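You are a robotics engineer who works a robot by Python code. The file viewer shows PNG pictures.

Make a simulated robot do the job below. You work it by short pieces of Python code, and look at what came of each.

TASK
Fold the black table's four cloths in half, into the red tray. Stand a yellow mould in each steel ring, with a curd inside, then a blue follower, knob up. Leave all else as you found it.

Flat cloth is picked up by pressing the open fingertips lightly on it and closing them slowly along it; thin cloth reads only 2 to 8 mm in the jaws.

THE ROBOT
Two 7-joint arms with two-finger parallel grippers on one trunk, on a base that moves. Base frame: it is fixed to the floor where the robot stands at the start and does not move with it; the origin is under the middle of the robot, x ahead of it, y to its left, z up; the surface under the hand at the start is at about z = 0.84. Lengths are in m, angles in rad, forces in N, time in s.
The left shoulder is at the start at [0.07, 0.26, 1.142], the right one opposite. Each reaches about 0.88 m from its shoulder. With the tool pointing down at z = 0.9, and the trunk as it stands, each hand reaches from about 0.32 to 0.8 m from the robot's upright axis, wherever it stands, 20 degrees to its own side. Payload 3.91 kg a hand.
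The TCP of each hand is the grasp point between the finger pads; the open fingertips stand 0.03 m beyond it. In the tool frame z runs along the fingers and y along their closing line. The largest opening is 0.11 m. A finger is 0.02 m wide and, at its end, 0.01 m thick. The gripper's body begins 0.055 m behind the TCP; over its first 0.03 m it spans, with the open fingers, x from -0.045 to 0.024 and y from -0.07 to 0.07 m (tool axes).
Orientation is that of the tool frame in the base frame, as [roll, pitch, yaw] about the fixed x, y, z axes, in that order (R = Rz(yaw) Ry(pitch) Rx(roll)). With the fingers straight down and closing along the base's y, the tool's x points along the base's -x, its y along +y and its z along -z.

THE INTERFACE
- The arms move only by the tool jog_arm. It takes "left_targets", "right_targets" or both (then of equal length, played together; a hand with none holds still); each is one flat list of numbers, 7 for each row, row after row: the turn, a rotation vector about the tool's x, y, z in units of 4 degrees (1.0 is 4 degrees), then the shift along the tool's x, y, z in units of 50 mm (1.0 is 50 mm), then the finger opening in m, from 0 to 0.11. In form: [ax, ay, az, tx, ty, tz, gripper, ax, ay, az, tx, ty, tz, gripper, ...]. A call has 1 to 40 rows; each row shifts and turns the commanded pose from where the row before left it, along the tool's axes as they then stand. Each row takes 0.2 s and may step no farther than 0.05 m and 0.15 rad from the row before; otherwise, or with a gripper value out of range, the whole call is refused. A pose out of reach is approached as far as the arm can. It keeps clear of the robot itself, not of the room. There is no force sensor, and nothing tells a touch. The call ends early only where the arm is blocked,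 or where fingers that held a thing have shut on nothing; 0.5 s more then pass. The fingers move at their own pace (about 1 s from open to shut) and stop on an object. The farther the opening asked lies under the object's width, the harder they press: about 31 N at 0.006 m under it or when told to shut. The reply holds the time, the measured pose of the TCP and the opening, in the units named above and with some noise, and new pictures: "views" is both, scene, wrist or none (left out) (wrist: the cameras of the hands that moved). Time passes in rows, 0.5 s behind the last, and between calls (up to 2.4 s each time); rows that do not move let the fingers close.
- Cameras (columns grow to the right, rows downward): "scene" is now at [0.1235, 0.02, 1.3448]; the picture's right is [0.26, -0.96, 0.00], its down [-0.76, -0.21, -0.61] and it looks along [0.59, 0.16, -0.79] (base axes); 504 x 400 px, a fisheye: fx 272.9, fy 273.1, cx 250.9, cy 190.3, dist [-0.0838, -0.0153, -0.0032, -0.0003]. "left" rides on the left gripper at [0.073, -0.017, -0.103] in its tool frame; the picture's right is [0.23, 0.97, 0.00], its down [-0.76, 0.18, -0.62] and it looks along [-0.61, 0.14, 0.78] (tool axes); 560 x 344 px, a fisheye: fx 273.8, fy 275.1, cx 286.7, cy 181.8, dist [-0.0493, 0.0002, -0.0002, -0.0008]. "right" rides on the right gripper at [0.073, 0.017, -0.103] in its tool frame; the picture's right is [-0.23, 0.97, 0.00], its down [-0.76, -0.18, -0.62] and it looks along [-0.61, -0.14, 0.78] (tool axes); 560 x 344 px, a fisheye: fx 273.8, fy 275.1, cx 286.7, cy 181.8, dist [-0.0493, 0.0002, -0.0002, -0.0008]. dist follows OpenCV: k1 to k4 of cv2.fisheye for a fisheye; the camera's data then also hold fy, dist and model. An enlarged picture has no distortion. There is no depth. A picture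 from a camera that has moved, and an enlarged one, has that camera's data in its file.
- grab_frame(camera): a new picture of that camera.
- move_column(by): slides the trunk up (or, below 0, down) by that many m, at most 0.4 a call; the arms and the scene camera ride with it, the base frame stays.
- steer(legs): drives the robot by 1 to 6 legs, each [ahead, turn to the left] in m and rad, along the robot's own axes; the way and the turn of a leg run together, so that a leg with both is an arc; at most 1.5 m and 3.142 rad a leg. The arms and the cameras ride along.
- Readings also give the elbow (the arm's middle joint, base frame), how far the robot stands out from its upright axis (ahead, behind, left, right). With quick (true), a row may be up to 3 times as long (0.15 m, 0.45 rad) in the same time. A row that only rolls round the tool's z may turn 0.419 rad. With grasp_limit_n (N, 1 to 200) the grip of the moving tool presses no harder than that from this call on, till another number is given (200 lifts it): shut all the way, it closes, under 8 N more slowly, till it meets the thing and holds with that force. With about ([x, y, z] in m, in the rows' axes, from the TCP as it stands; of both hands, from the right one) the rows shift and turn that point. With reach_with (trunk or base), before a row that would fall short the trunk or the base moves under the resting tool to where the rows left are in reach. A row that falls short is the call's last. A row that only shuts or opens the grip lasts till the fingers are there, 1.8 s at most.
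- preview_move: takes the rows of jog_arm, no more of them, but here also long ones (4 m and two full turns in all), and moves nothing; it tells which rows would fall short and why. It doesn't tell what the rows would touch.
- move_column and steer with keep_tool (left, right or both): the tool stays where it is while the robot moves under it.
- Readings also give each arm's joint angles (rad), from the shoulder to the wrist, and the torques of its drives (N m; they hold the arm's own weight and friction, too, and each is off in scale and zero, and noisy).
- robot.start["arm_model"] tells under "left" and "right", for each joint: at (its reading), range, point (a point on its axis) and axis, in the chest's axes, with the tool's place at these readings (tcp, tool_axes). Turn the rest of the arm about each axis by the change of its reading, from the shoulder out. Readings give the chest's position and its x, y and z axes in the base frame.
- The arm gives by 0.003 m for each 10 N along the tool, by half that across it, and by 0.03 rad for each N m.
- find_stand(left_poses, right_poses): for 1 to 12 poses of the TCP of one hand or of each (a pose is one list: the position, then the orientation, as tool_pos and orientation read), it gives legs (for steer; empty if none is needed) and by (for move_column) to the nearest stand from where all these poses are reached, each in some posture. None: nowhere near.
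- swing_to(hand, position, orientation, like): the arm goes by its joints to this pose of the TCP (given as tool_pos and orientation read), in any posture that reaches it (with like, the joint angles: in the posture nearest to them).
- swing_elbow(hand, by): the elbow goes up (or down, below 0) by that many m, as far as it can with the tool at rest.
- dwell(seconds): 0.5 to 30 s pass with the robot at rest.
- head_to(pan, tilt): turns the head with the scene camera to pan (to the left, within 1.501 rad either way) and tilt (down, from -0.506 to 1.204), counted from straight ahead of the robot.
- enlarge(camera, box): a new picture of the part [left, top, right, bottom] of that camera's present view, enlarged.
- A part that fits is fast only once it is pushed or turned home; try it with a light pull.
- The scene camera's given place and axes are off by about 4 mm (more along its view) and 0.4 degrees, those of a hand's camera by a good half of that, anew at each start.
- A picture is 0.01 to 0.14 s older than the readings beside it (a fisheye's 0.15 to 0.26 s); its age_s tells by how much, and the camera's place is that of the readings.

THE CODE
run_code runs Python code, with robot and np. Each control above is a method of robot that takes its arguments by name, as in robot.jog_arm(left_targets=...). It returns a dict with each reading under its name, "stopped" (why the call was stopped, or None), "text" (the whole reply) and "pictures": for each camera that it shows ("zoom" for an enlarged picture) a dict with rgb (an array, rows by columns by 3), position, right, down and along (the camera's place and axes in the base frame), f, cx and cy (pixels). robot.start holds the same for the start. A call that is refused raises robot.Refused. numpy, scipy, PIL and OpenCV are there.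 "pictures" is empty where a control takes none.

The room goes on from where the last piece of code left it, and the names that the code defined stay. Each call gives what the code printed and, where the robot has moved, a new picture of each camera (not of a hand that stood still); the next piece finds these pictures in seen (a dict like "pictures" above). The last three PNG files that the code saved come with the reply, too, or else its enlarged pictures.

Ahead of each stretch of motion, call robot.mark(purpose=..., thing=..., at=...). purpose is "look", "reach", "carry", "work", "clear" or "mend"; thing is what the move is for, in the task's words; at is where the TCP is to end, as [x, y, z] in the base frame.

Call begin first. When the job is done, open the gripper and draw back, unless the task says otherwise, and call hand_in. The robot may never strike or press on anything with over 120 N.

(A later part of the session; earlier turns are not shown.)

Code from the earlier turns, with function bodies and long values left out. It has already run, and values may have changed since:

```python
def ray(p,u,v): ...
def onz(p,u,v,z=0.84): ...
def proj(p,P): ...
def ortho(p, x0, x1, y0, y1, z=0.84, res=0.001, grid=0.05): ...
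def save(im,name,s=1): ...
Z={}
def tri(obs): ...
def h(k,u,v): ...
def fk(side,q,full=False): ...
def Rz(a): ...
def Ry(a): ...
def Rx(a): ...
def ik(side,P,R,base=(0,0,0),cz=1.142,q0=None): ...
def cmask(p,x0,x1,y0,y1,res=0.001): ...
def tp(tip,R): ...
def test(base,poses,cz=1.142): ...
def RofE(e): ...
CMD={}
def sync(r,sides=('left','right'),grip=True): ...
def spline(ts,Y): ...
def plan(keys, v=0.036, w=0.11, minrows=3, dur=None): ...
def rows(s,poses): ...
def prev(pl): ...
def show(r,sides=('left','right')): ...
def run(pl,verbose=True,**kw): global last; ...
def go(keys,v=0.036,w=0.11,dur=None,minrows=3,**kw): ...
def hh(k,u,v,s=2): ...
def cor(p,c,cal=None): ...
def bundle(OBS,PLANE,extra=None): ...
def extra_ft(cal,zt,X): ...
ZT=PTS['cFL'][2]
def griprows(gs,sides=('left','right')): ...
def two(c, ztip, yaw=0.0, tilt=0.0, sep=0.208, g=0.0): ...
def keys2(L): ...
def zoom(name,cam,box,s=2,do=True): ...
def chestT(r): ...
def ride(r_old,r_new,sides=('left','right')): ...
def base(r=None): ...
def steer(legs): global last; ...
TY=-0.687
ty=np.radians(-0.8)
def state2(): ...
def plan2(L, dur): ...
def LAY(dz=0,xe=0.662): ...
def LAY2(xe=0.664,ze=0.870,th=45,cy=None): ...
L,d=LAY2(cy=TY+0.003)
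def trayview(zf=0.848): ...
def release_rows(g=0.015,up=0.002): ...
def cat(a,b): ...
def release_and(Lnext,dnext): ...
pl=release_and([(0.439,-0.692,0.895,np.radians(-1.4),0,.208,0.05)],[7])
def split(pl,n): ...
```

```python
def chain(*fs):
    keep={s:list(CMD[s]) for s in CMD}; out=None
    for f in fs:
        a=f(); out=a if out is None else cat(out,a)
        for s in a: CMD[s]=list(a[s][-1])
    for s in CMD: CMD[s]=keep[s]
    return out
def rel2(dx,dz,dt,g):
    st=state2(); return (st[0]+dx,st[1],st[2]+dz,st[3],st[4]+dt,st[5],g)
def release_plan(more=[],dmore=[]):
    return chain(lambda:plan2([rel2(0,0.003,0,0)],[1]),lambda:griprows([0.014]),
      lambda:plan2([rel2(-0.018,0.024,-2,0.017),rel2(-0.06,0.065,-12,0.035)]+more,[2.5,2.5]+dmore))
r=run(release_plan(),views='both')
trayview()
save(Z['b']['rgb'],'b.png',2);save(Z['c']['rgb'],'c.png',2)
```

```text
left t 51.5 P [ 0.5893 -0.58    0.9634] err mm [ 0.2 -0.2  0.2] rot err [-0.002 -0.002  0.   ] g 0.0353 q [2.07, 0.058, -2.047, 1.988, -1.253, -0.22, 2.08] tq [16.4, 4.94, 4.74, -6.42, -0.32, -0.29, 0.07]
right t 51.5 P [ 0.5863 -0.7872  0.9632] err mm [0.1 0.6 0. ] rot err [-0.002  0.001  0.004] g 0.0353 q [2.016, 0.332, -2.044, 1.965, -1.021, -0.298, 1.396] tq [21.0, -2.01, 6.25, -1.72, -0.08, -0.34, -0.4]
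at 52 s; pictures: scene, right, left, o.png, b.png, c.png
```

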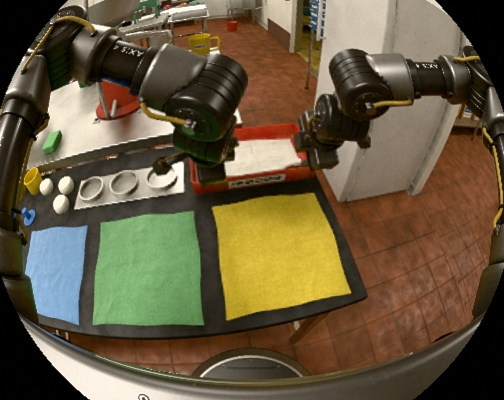

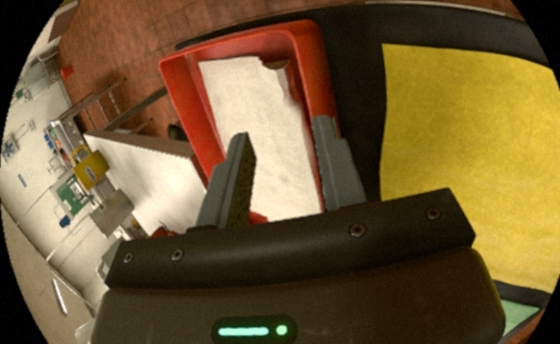

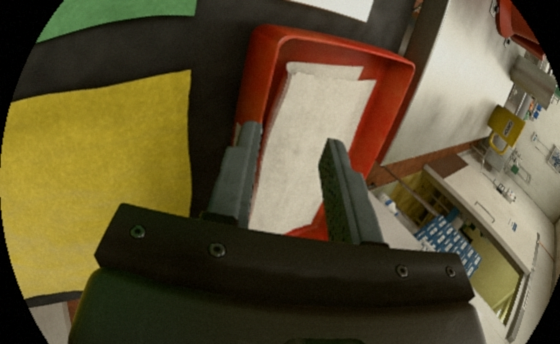

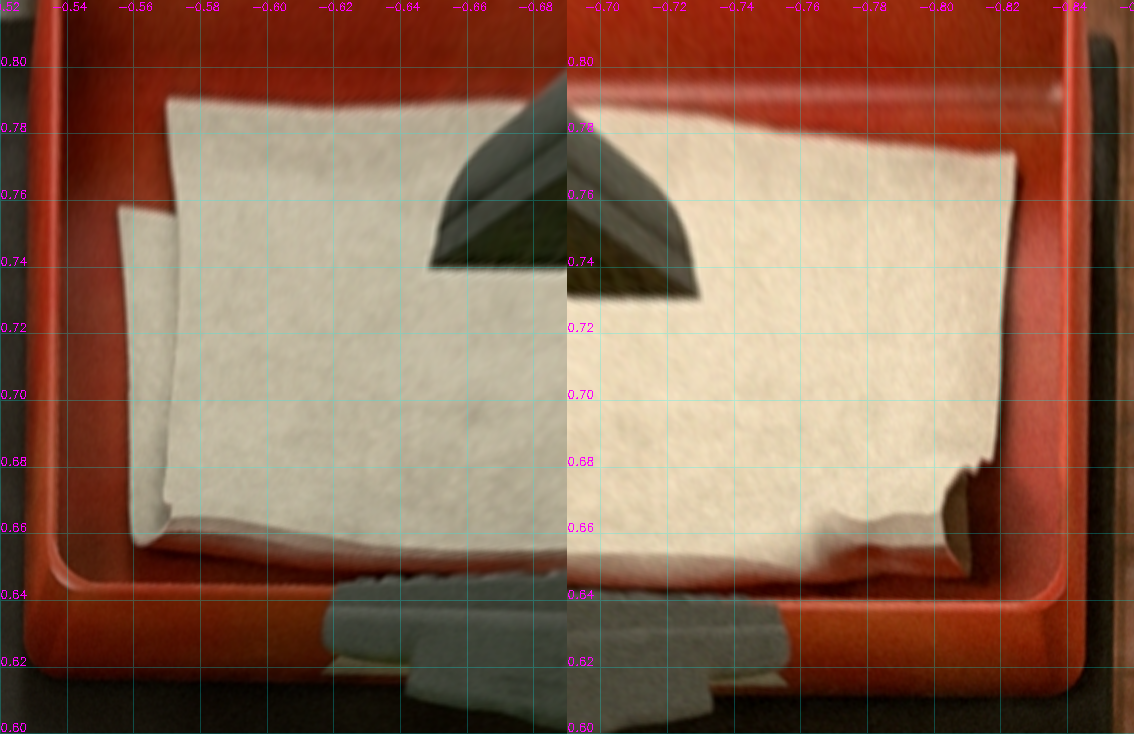

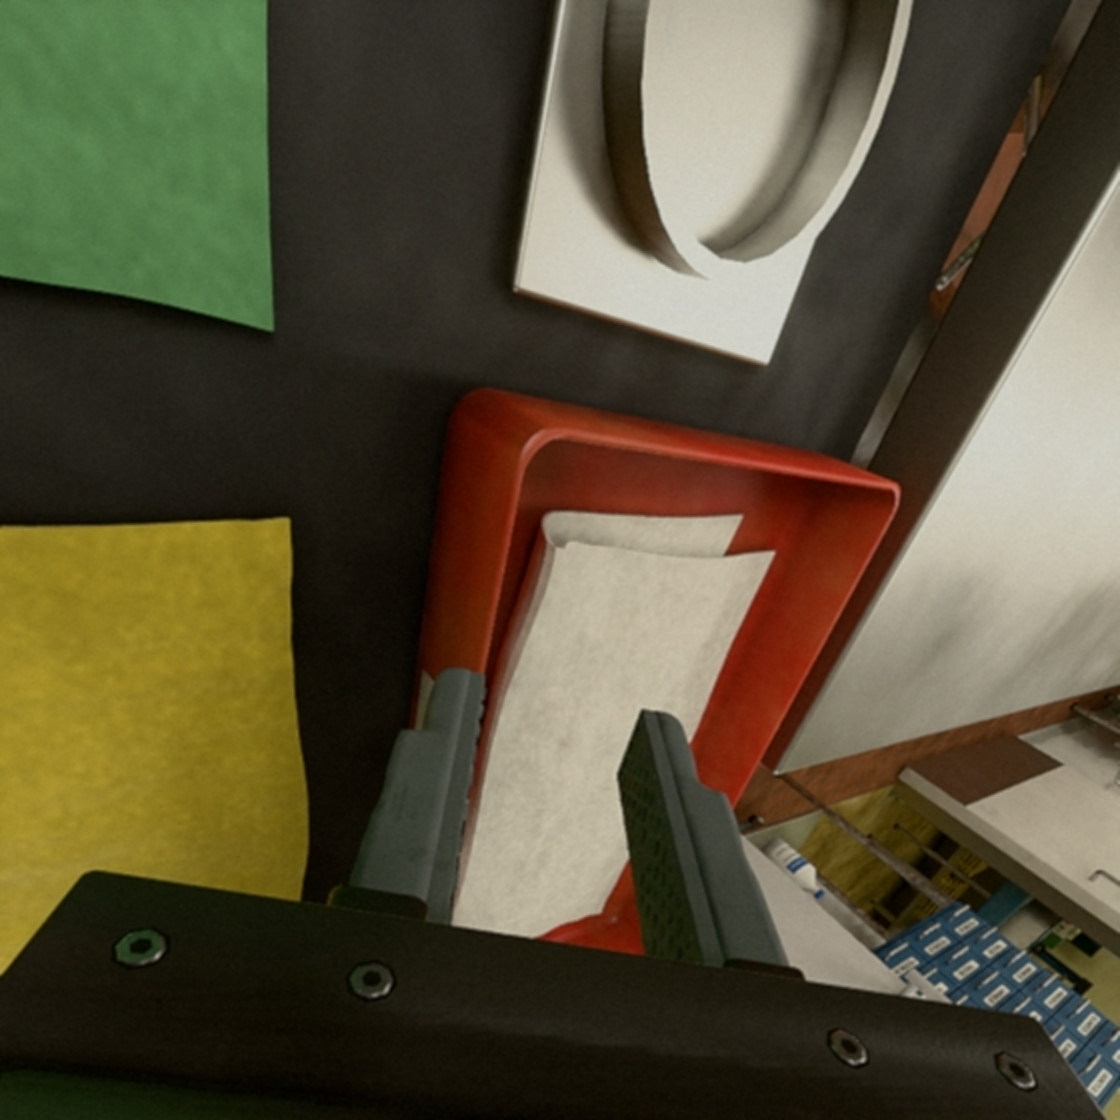

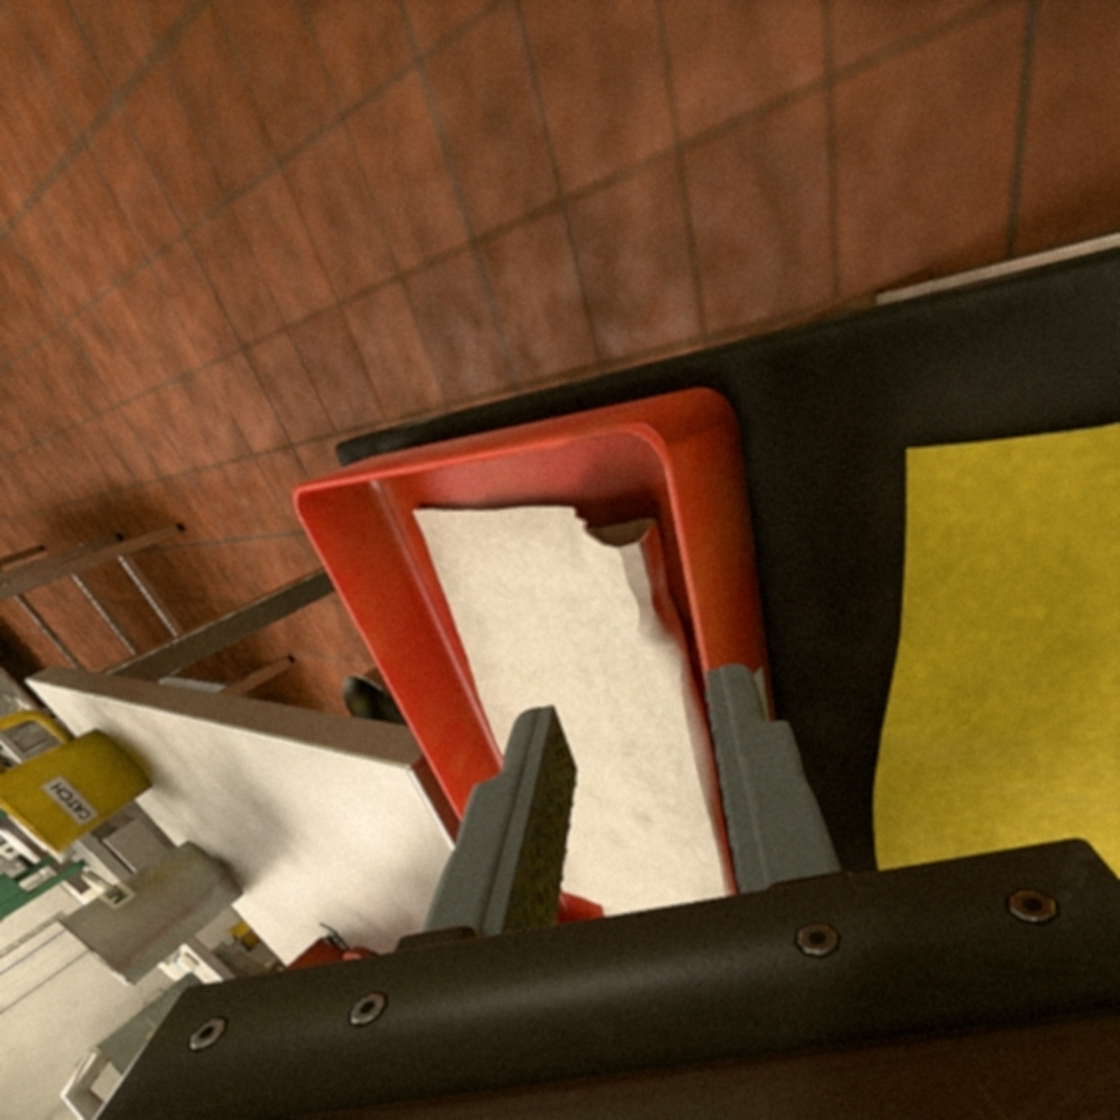

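```python
zoom('b2','left',[272,50,332,110]);zoom('c2','right',[245,45,305,105]);zoom('a','scene',[225,125,315,185]);
```

```text
at 52 s; pictures: b2.png, c2.png, a.png
```

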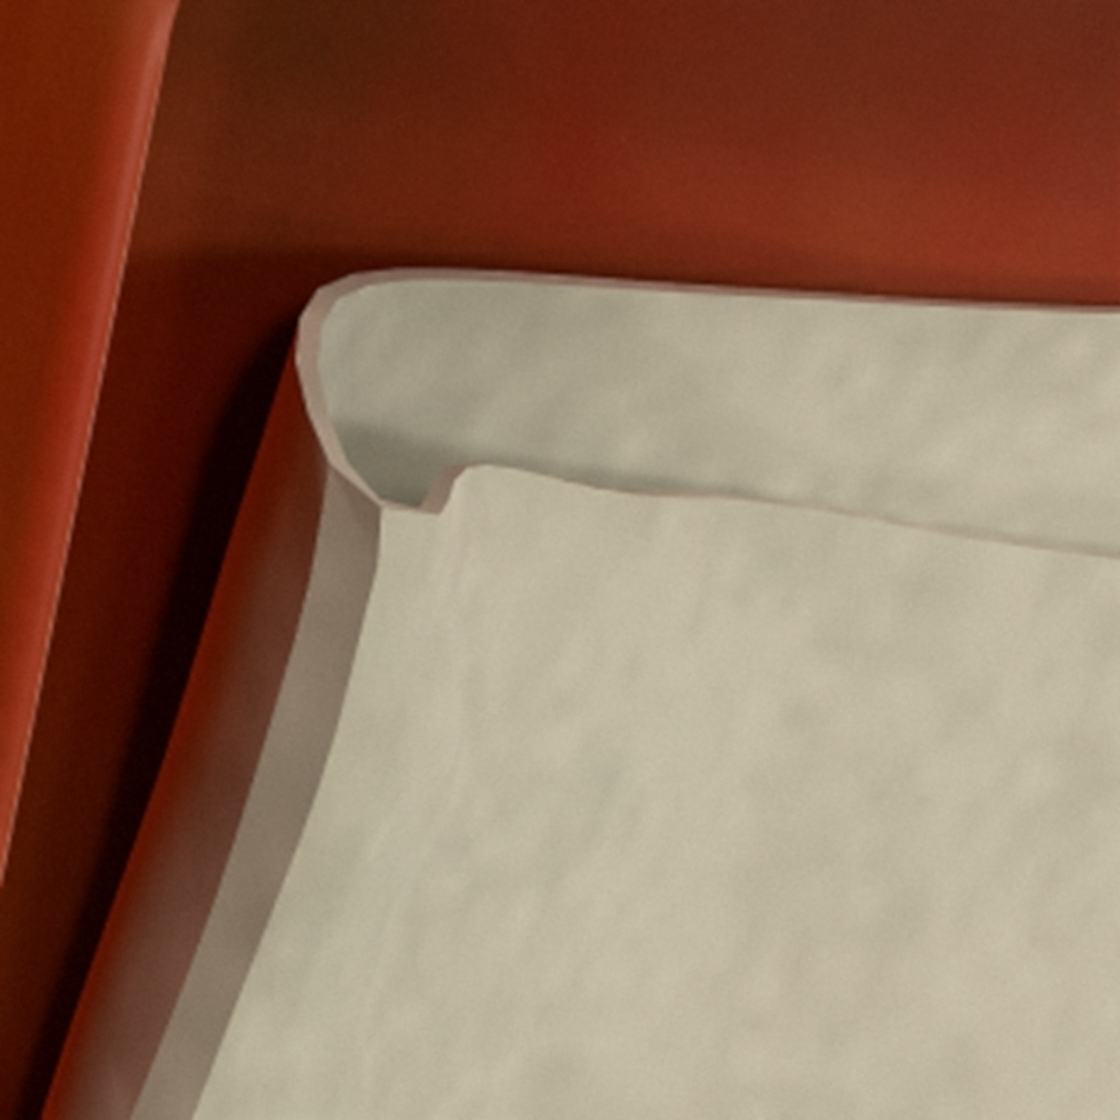

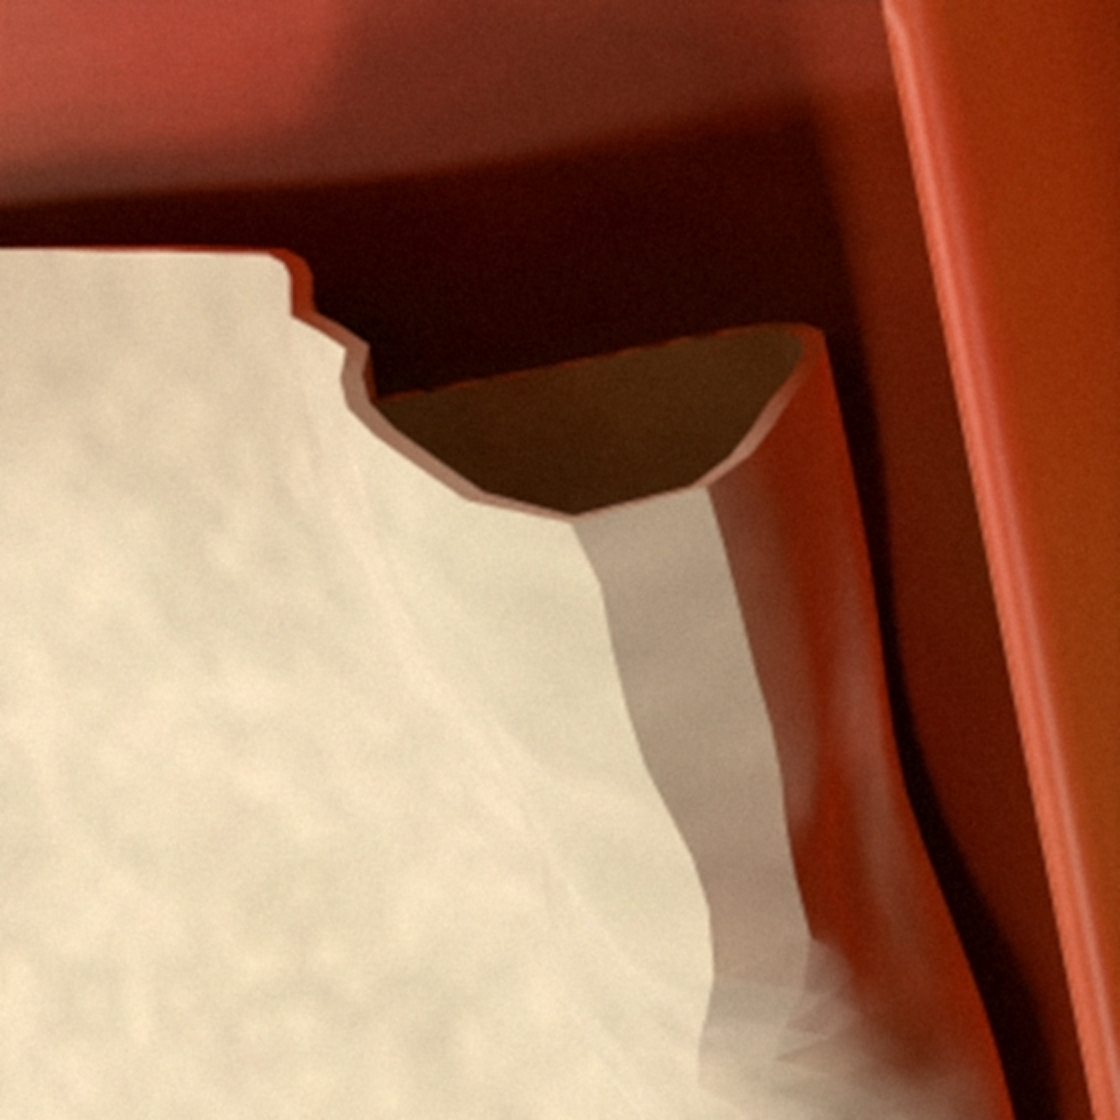

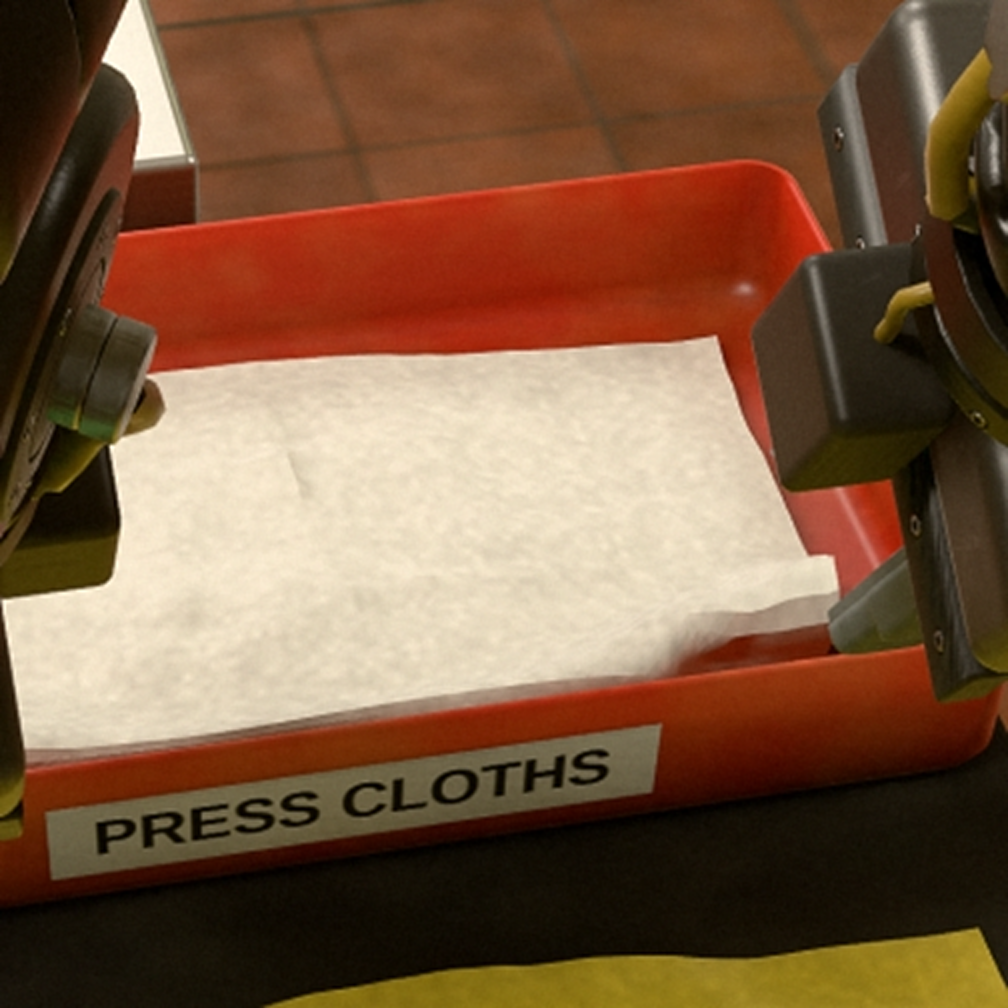

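```python
robot.mark(purpose='mend',thing='cream cloth',at=[0.69,-0.688,0.878])
pl=plan2([(0.675,-0.688,0.905,ty,17,.198,0.012),(0.695,-0.688,0.862,ty,12,.194,0.012),(0.695,-0.688,0.8475,ty,12,.194,0.012)],[3.5,2.5,3])
print(prev(pl))
r=run(pl,views='wrist')
trayview()
```

```text
every row is in reach
left t 53.7 P [ 0.6901 -0.5914  0.8787] err mm [-0.  -0.5  1.9] rot err [-0.002 -0.003  0.002] g 0.0134 q [1.822, 0.047, -2.145, 1.267, -1.07, 0.19, 1.449] tq [19.86, 3.43, 5.16, -6.4, 0.07, 0.08, 0.15]
right t 53.7 P [ 0.6869 -0.7844  0.8791] err mm [-0.5  0.5  2.3] rot err [-0.002  0.002  0.006] g 0.0126 q [1.78, 0.038, -2.147, 1.072, -1.019, 0.286, 0.916] tq [22.68, -1.51, 3.62, -2.26, -0.03, 0.02, -0.41]
at 54 s; pictures: scene, right, left, o.png
```

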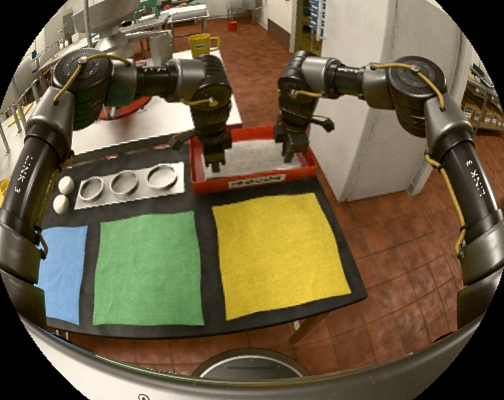

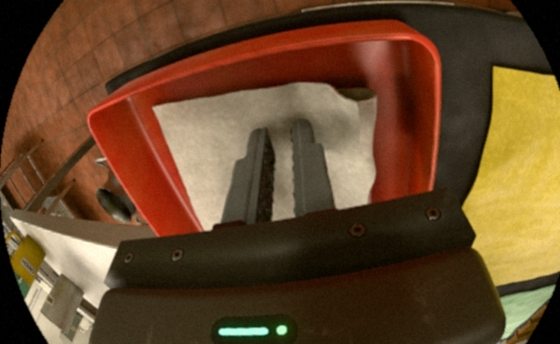

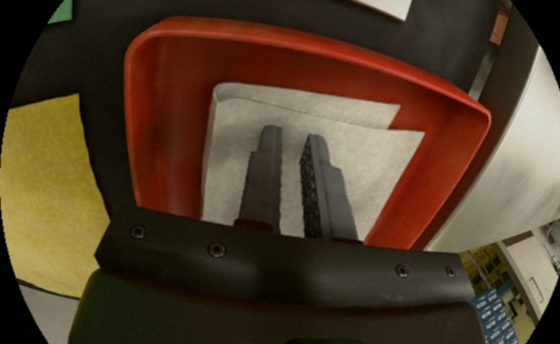

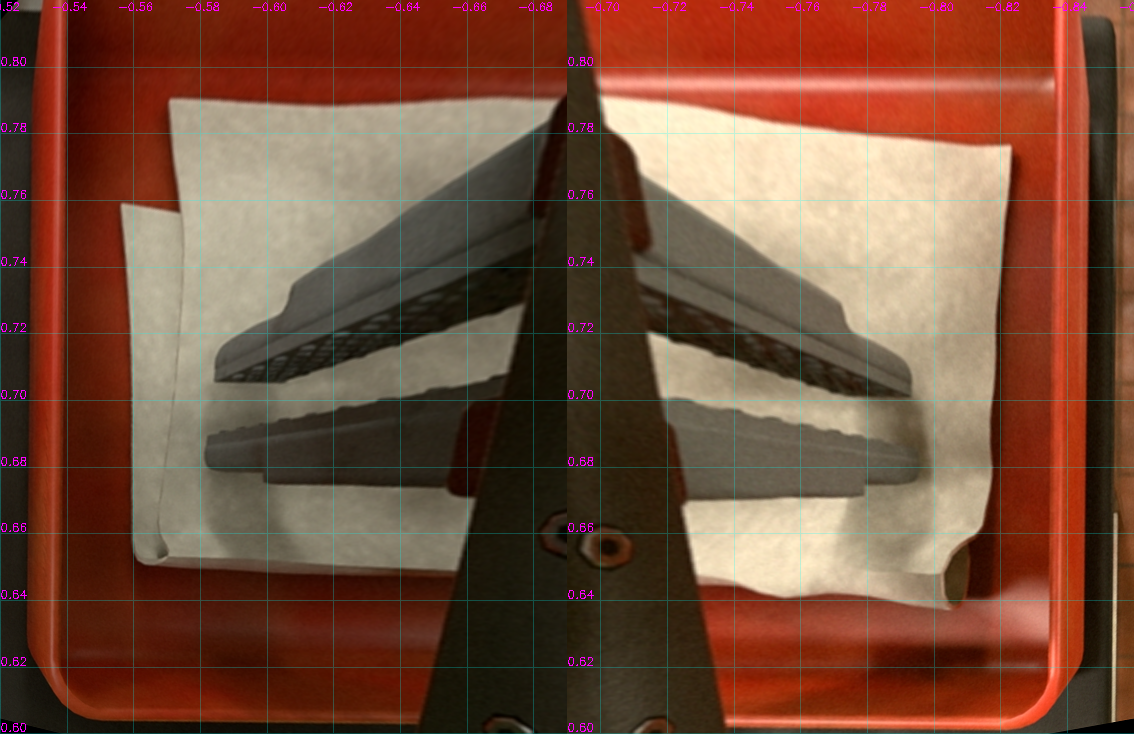

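```python
pl=plan2([(0.692,-0.6875,0.8488,ty+0.01,12,.194,0.012),(0.679,-0.685,0.8488,ty+0.06,12,.194,0.012)],[1.5,4.5])
r=run(pl,views='wrist')
trayview()
```

```text
left t 55.4 P [ 0.6684 -0.5889  0.8788] err mm [ 0.1 -0.5  0.7] rot err [ 0.    -0.003  0.003] g 0.0134 q [1.829, 0.07, -2.107, 1.372, -1.108, 0.138, 1.573] tq [19.9, 3.4, 5.12, -7.26, 0.05, 0.15, 0.04]
right t 55.4 P [ 0.6768 -0.7814  0.8792] err mm [-0.4  0.8  1.1] rot err [-0.005  0.002  0.001] g 0.0126 q [1.792, 0.066, -2.135, 1.152, -1.012, 0.257, 0.902] tq [23.95, -0.76, 4.47, -2.11, 0.06, 0.05, -0.37]
at 55 s; pictures: scene, right, left, o.png
```

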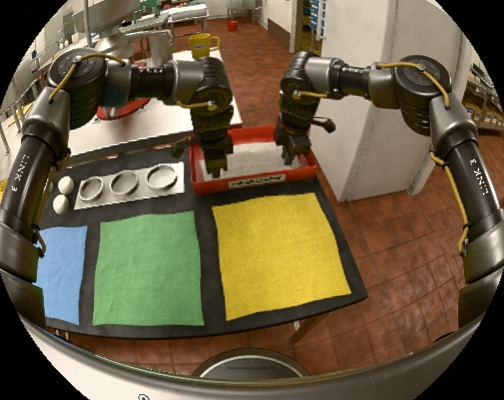

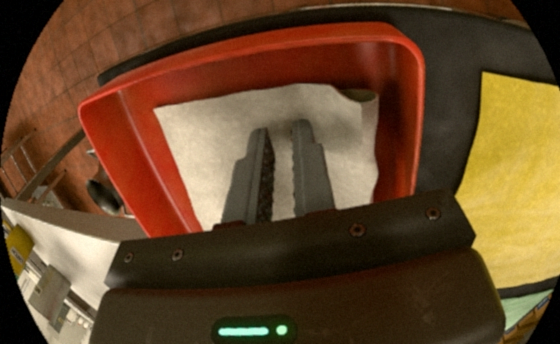

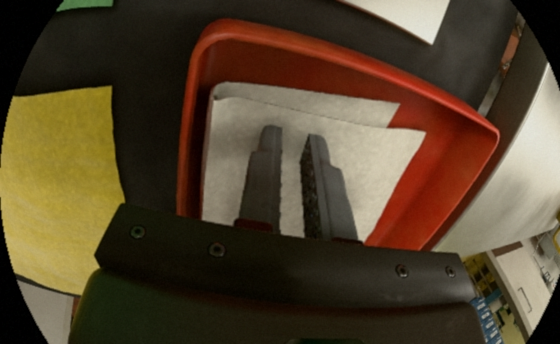

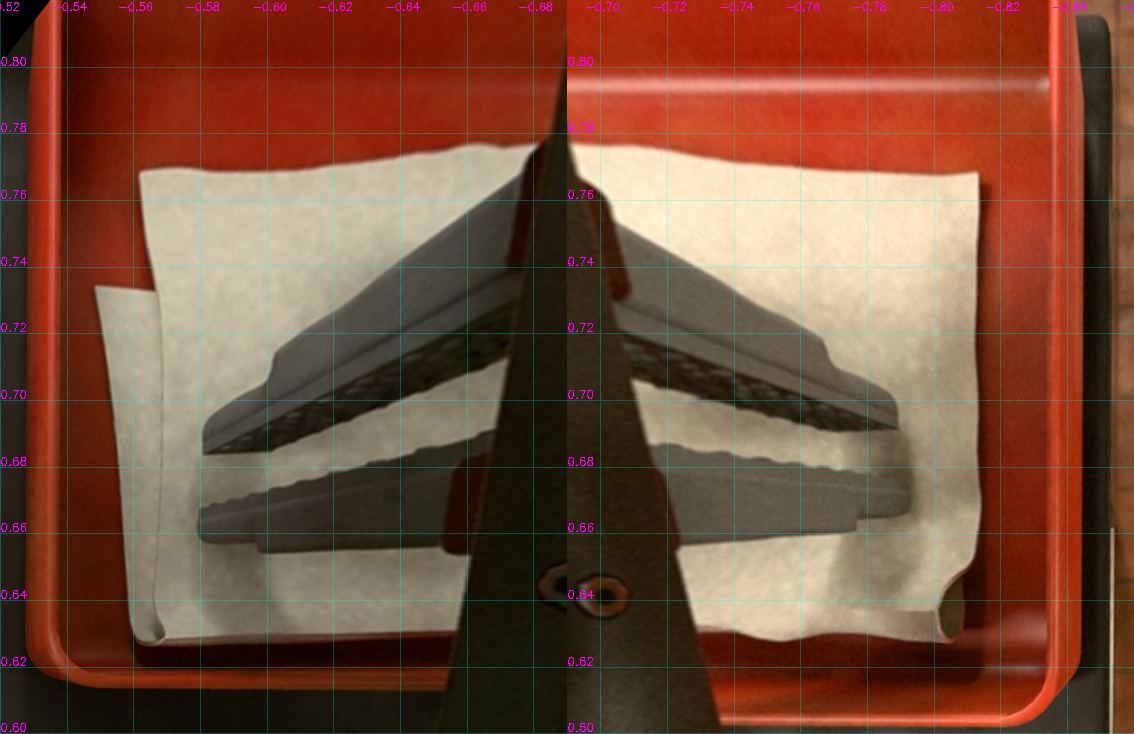

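```python
robot.mark(purpose='mend',thing='cream cloth',at=[0.745,-0.567,0.876])
Rl=CMD['left'][1]
def TP(x,y,z,R): return np.array([x,y,z])-0.03*R[:,2]
pl=plan({'left':[(TP(0.69,-0.585,0.868,Rl),Rl,0.012),(TP(0.762,-0.575,0.866,Rl),Rl,0.012),(TP(0.773,-0.573,0.8462,Rl),Rl,0.012)]},dur=[2,3,3])
print(prev(pl))
r=run(pl,views='wrist')
trayview()
```

```text
every row is in reach
left t 57.3 P [ 0.7668 -0.5733  0.8782] err mm [ 0.  -0.   2.7] rot err [-0.002 -0.003  0.003] g 0.0134 q [1.742, -0.051, -2.257, 0.794, -1.066, 0.403, 1.213] tq [21.09, 2.37, 2.83, -7.67, 0.22, -0.08, 0.05]
at 57 s; pictures: scene, left, o.png
```

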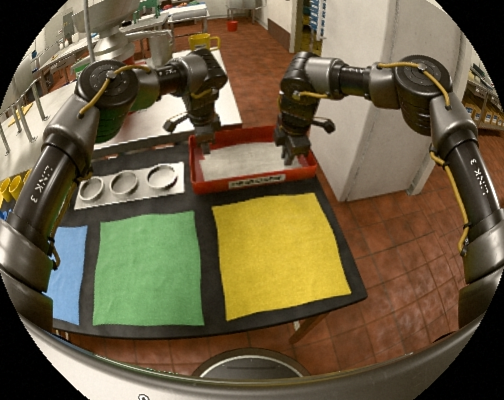

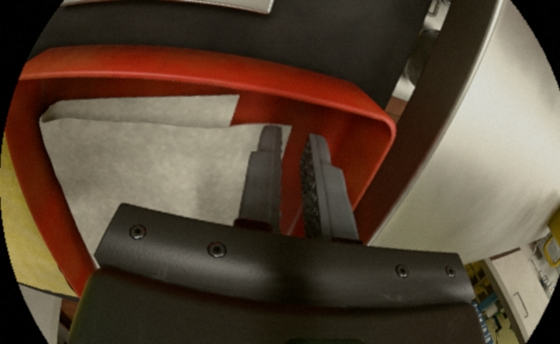

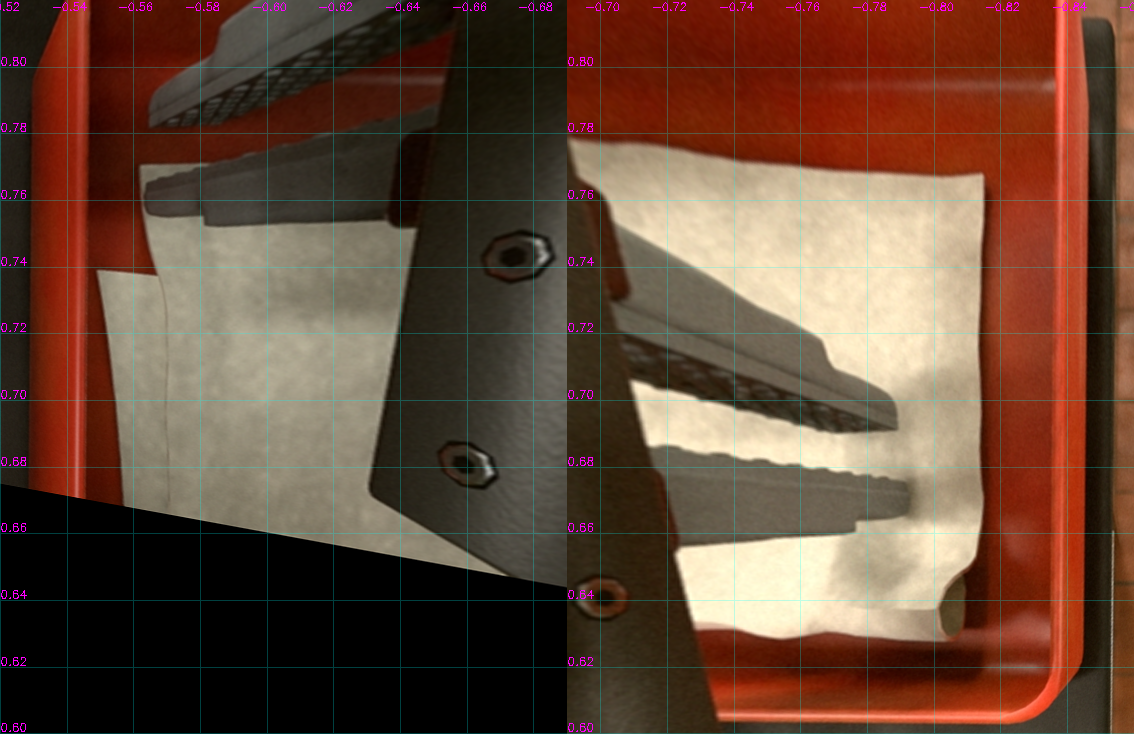

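```python
pl=plan({'left':[(TP(0.770,-0.5725,0.8477,Rl),Rl,0.012),(TP(0.753,-0.568,0.8477,Rl),Rl,0.012),(TP(0.750,-0.568,0.87,Rl),Rl,0.012)]},dur=[1.5,4,2.5])
r=run(pl,views='wrist')
trayview(); save(r['pictures']['left']['rgb'],'l.png',2)
```

```text
left t 59.4 P [ 0.744  -0.5685  0.9001] err mm [ 0.2 -0.2  0.8] rot err [-0.002 -0.002  0.003] g 0.0134 q [1.808, 0.03, -2.166, 1.005, -1.115, 0.307, 1.288] tq [23.34, 2.14, 3.97, -8.03, 0.14, 0.03, 0.1]
at 59 s; pictures: scene, left, o.png, l.png
```

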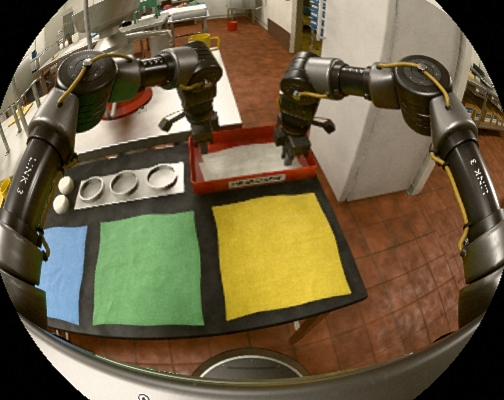

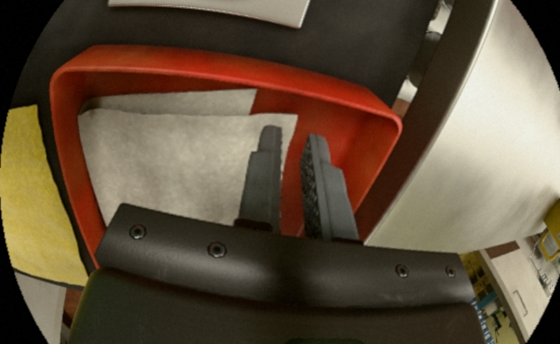

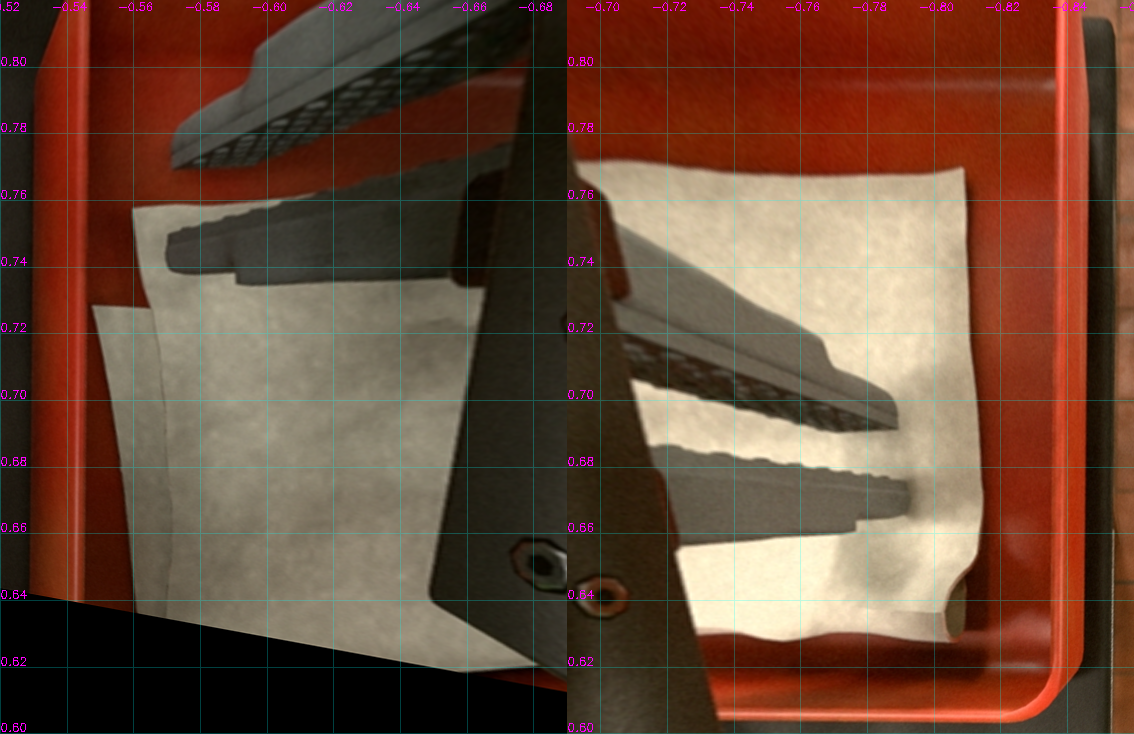

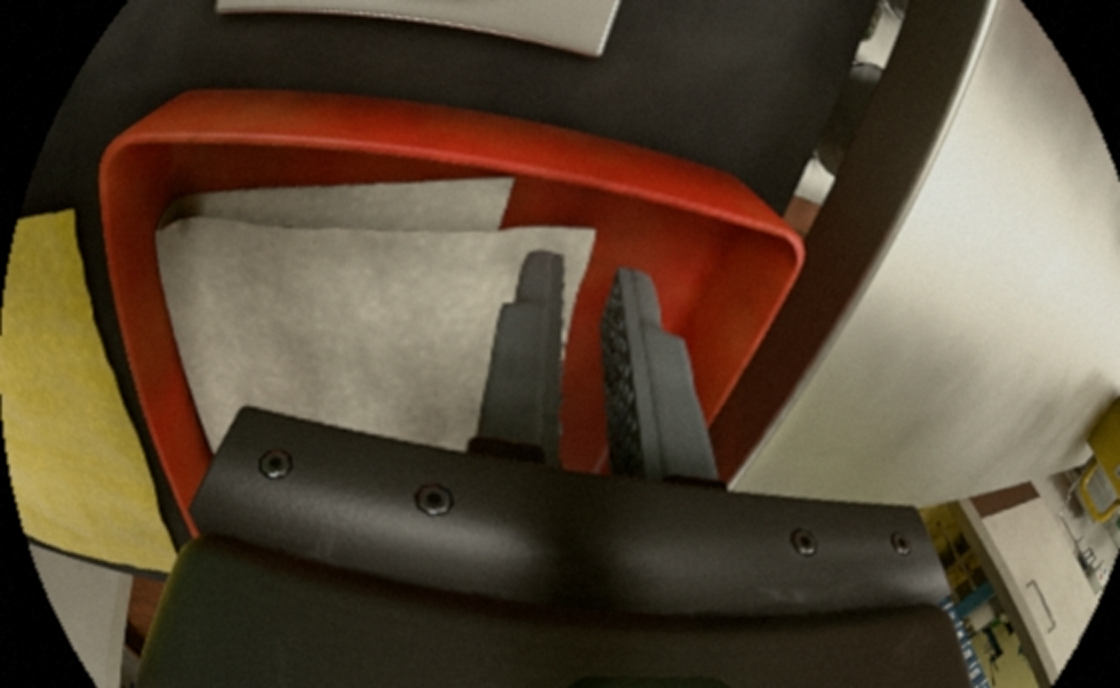

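```python
robot.mark(purpose='reach',thing='yellow cloth',at=[0.44,-0.692,0.869])
yy=np.radians(-1.4)
A=two((0.66,-0.687),0.915,0.02,10,.208,0.025); B=two((0.55,-0.69),0.925,0,5,.208,0.04); C=two((0.44,-0.692),0.89,yy,0,.208,0.05)
A['left']=(TP(0.70,-0.578,0.915,A['left'][1]),A['left'][1],0.025)
pl=plan(keys2([A,B,C]),dur=[3,3,5])
print(len(pl['left']),prev(pl))
r=run(pl,views='both')
def clothview(yl,yr):
    zoom('b','left',[85,30,485,260],do=False);zoom('c','right',[85,30,485,250],do=False)
    ym=(yl+yr)/2
    a=ortho(cor(Z['b'],'left'),0.28,0.60,ym,yl+0.03,z=ZT,res=0.0004,grid=0.02)
    b=ortho(cor(Z['c'],'right'),0.28,0.60,yr-0.03,ym,z=ZT,res=0.0004,grid=0.02)
    save(np.hstack([a,b]),'o.png',1.25)
clothview(-0.56,-0.82)
zoom('a','scene',[170,100,340,220]);
```

```text
13 every row is in reach
left t 62.6 P [ 0.4432 -0.5891  0.9194] err mm [ 0.7 -1.1 -0.6] rot err [0.    0.002 0.004] g 0.0504 q [1.915, 0.099, -1.834, 2.087, -1.206, 0.187, 2.162] tq [16.3, 4.52, 5.76, -5.64, 0.1, 0.22, 0.09]
right t 62.6 P [ 0.4375 -0.7961  0.9208] err mm [ 0.  -0.1  0.8] rot err [0.    0.004 0.002] g 0.0507 q [1.967, 0.393, -1.969, 2.14, -1.176, 0.185, 1.524] tq [18.78, -2.49, 5.55, -0.81, -0.22, 0.01, -0.38]
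at 63 s; pictures: scene, right, left, o.png, a.png
```

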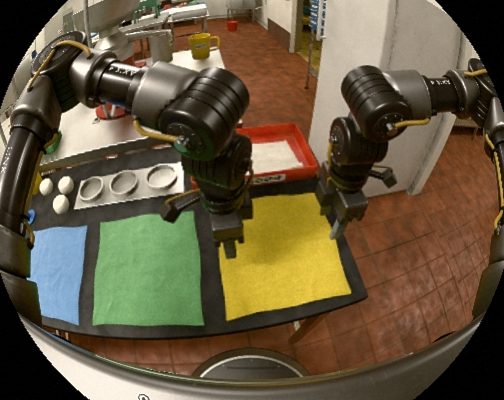

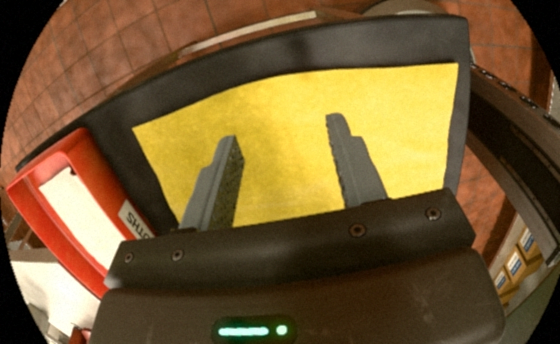

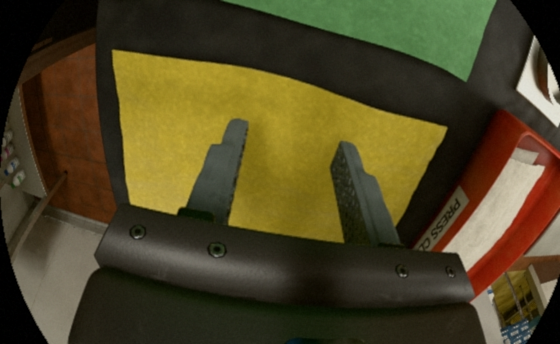

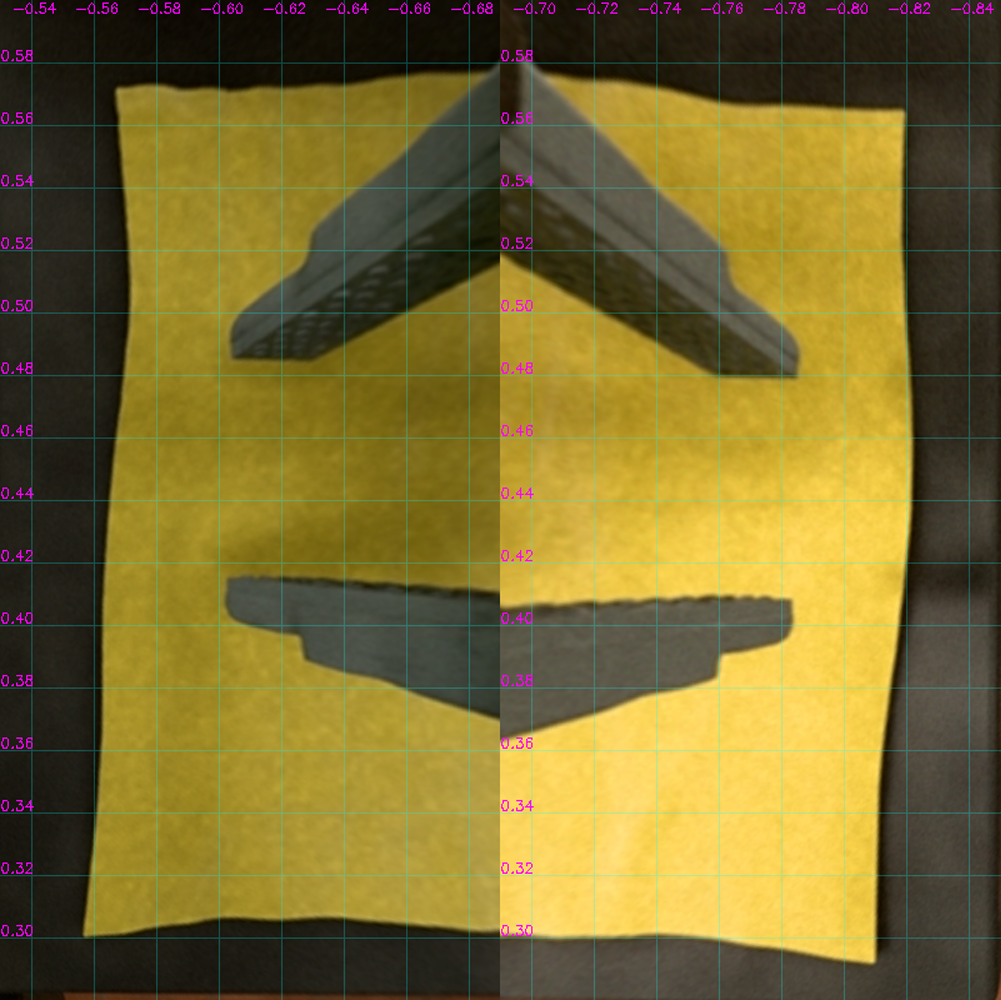

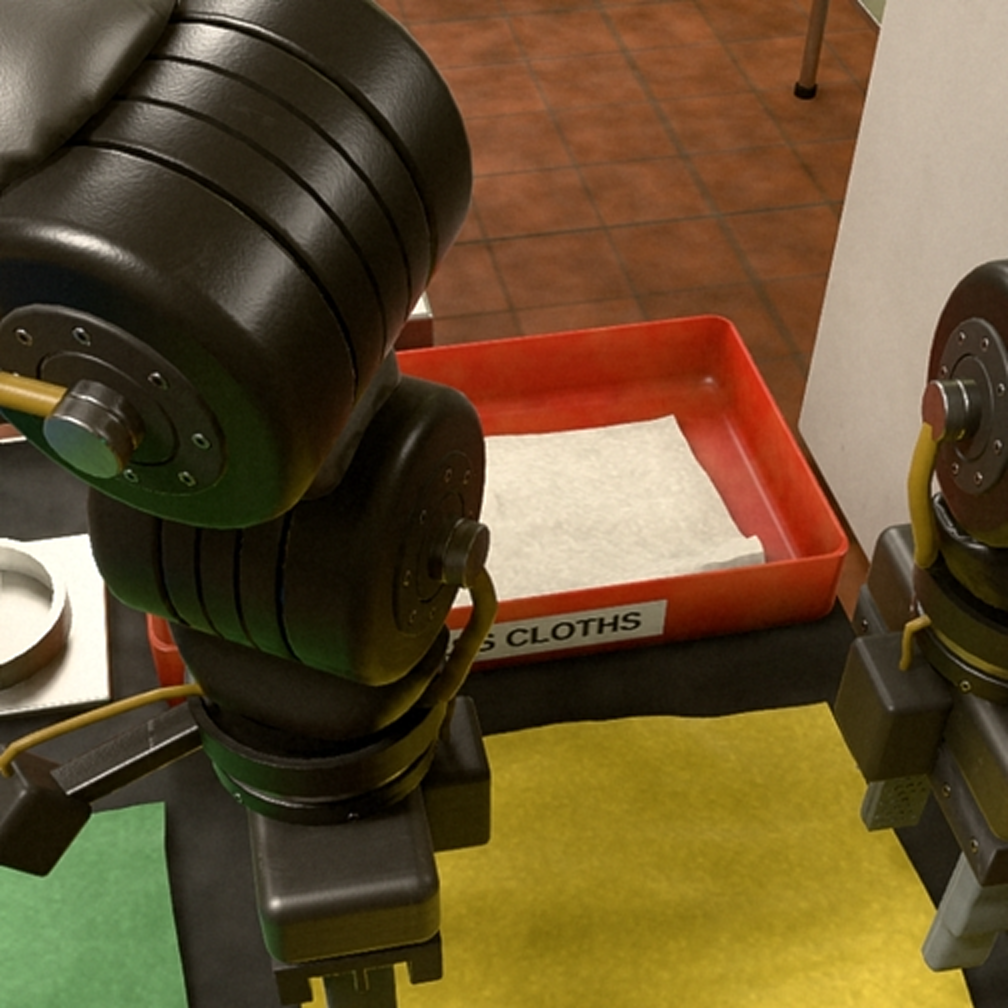

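```python
def corners_now(thr=None):
    pass
def pinch(cx,cy,yaw,sep=0.208):
    r=run(plan2([(cx,cy,0.851,yaw,0,sep,0.05),(cx,cy,0.8388,yaw,0,sep,0.05)],[3,3]))
    return r
yy=np.radians(-1.8)
pinch(0.4324+0.007,-0.6932,yy)
robot.mark(purpose='work',thing='yellow cloth',at=[0.44,-0.693,0.869])
r=run(griprows([0.042,0.034,0.025,0.015,0.0]),views='wrist')
clothview(-0.56,-0.82)
zoom('b2','left',[230,70,370,190]);zoom('c2','right',[205,60,345,180]);
```

```text
left t 64.4 P [ 0.4431 -0.5905  0.8711] err mm [ 0.4 -1.2  2.3] rot err [ 0.002 -0.002  0.002] g 0.0504 q [1.822, 0.072, -1.913, 2.054, -1.173, 0.075, 2.133] tq [14.81, 2.13, 4.7, -4.78, 0.32, 0.12, 0.09]
right t 64.4 P [ 0.4368 -0.7975  0.8717] err mm [ 0.7 -0.4  2.9] rot err [-0.002  0.    -0.002] g 0.0484 q [1.868, 0.377, -2.028, 2.115, -1.14, 0.065, 1.513] tq [17.52, -2.76, 4.49, 0.3, -0.05, 0.33, -0.38]
left t 72.1 P [ 0.4434 -0.5907  0.8712] err mm [ 0.7 -1.4  2.4] rot err [-0.004 -0.005  0.006] g 0.0056 q [1.822, 0.072, -1.911, 2.058, -1.173, 0.07, 2.14] tq [13.04, 2.24, 4.32, -3.67, 0.51, 0.61, -0.04]
right t 72.1 P [ 0.4371 -0.7965  0.8717] err mm [1.  0.6 2.9] rot err [-0.002  0.004  0.   ] g 0.0025 q [1.866, 0.375, -2.025, 2.114, -1.141, 0.066, 1.511] tq [17.16, -1.93, 4.04, 0.27, -0.53, 0.4, -0.41]
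at 72 s; pictures: scene, right, left, o.png, b2.png, c2.png
```

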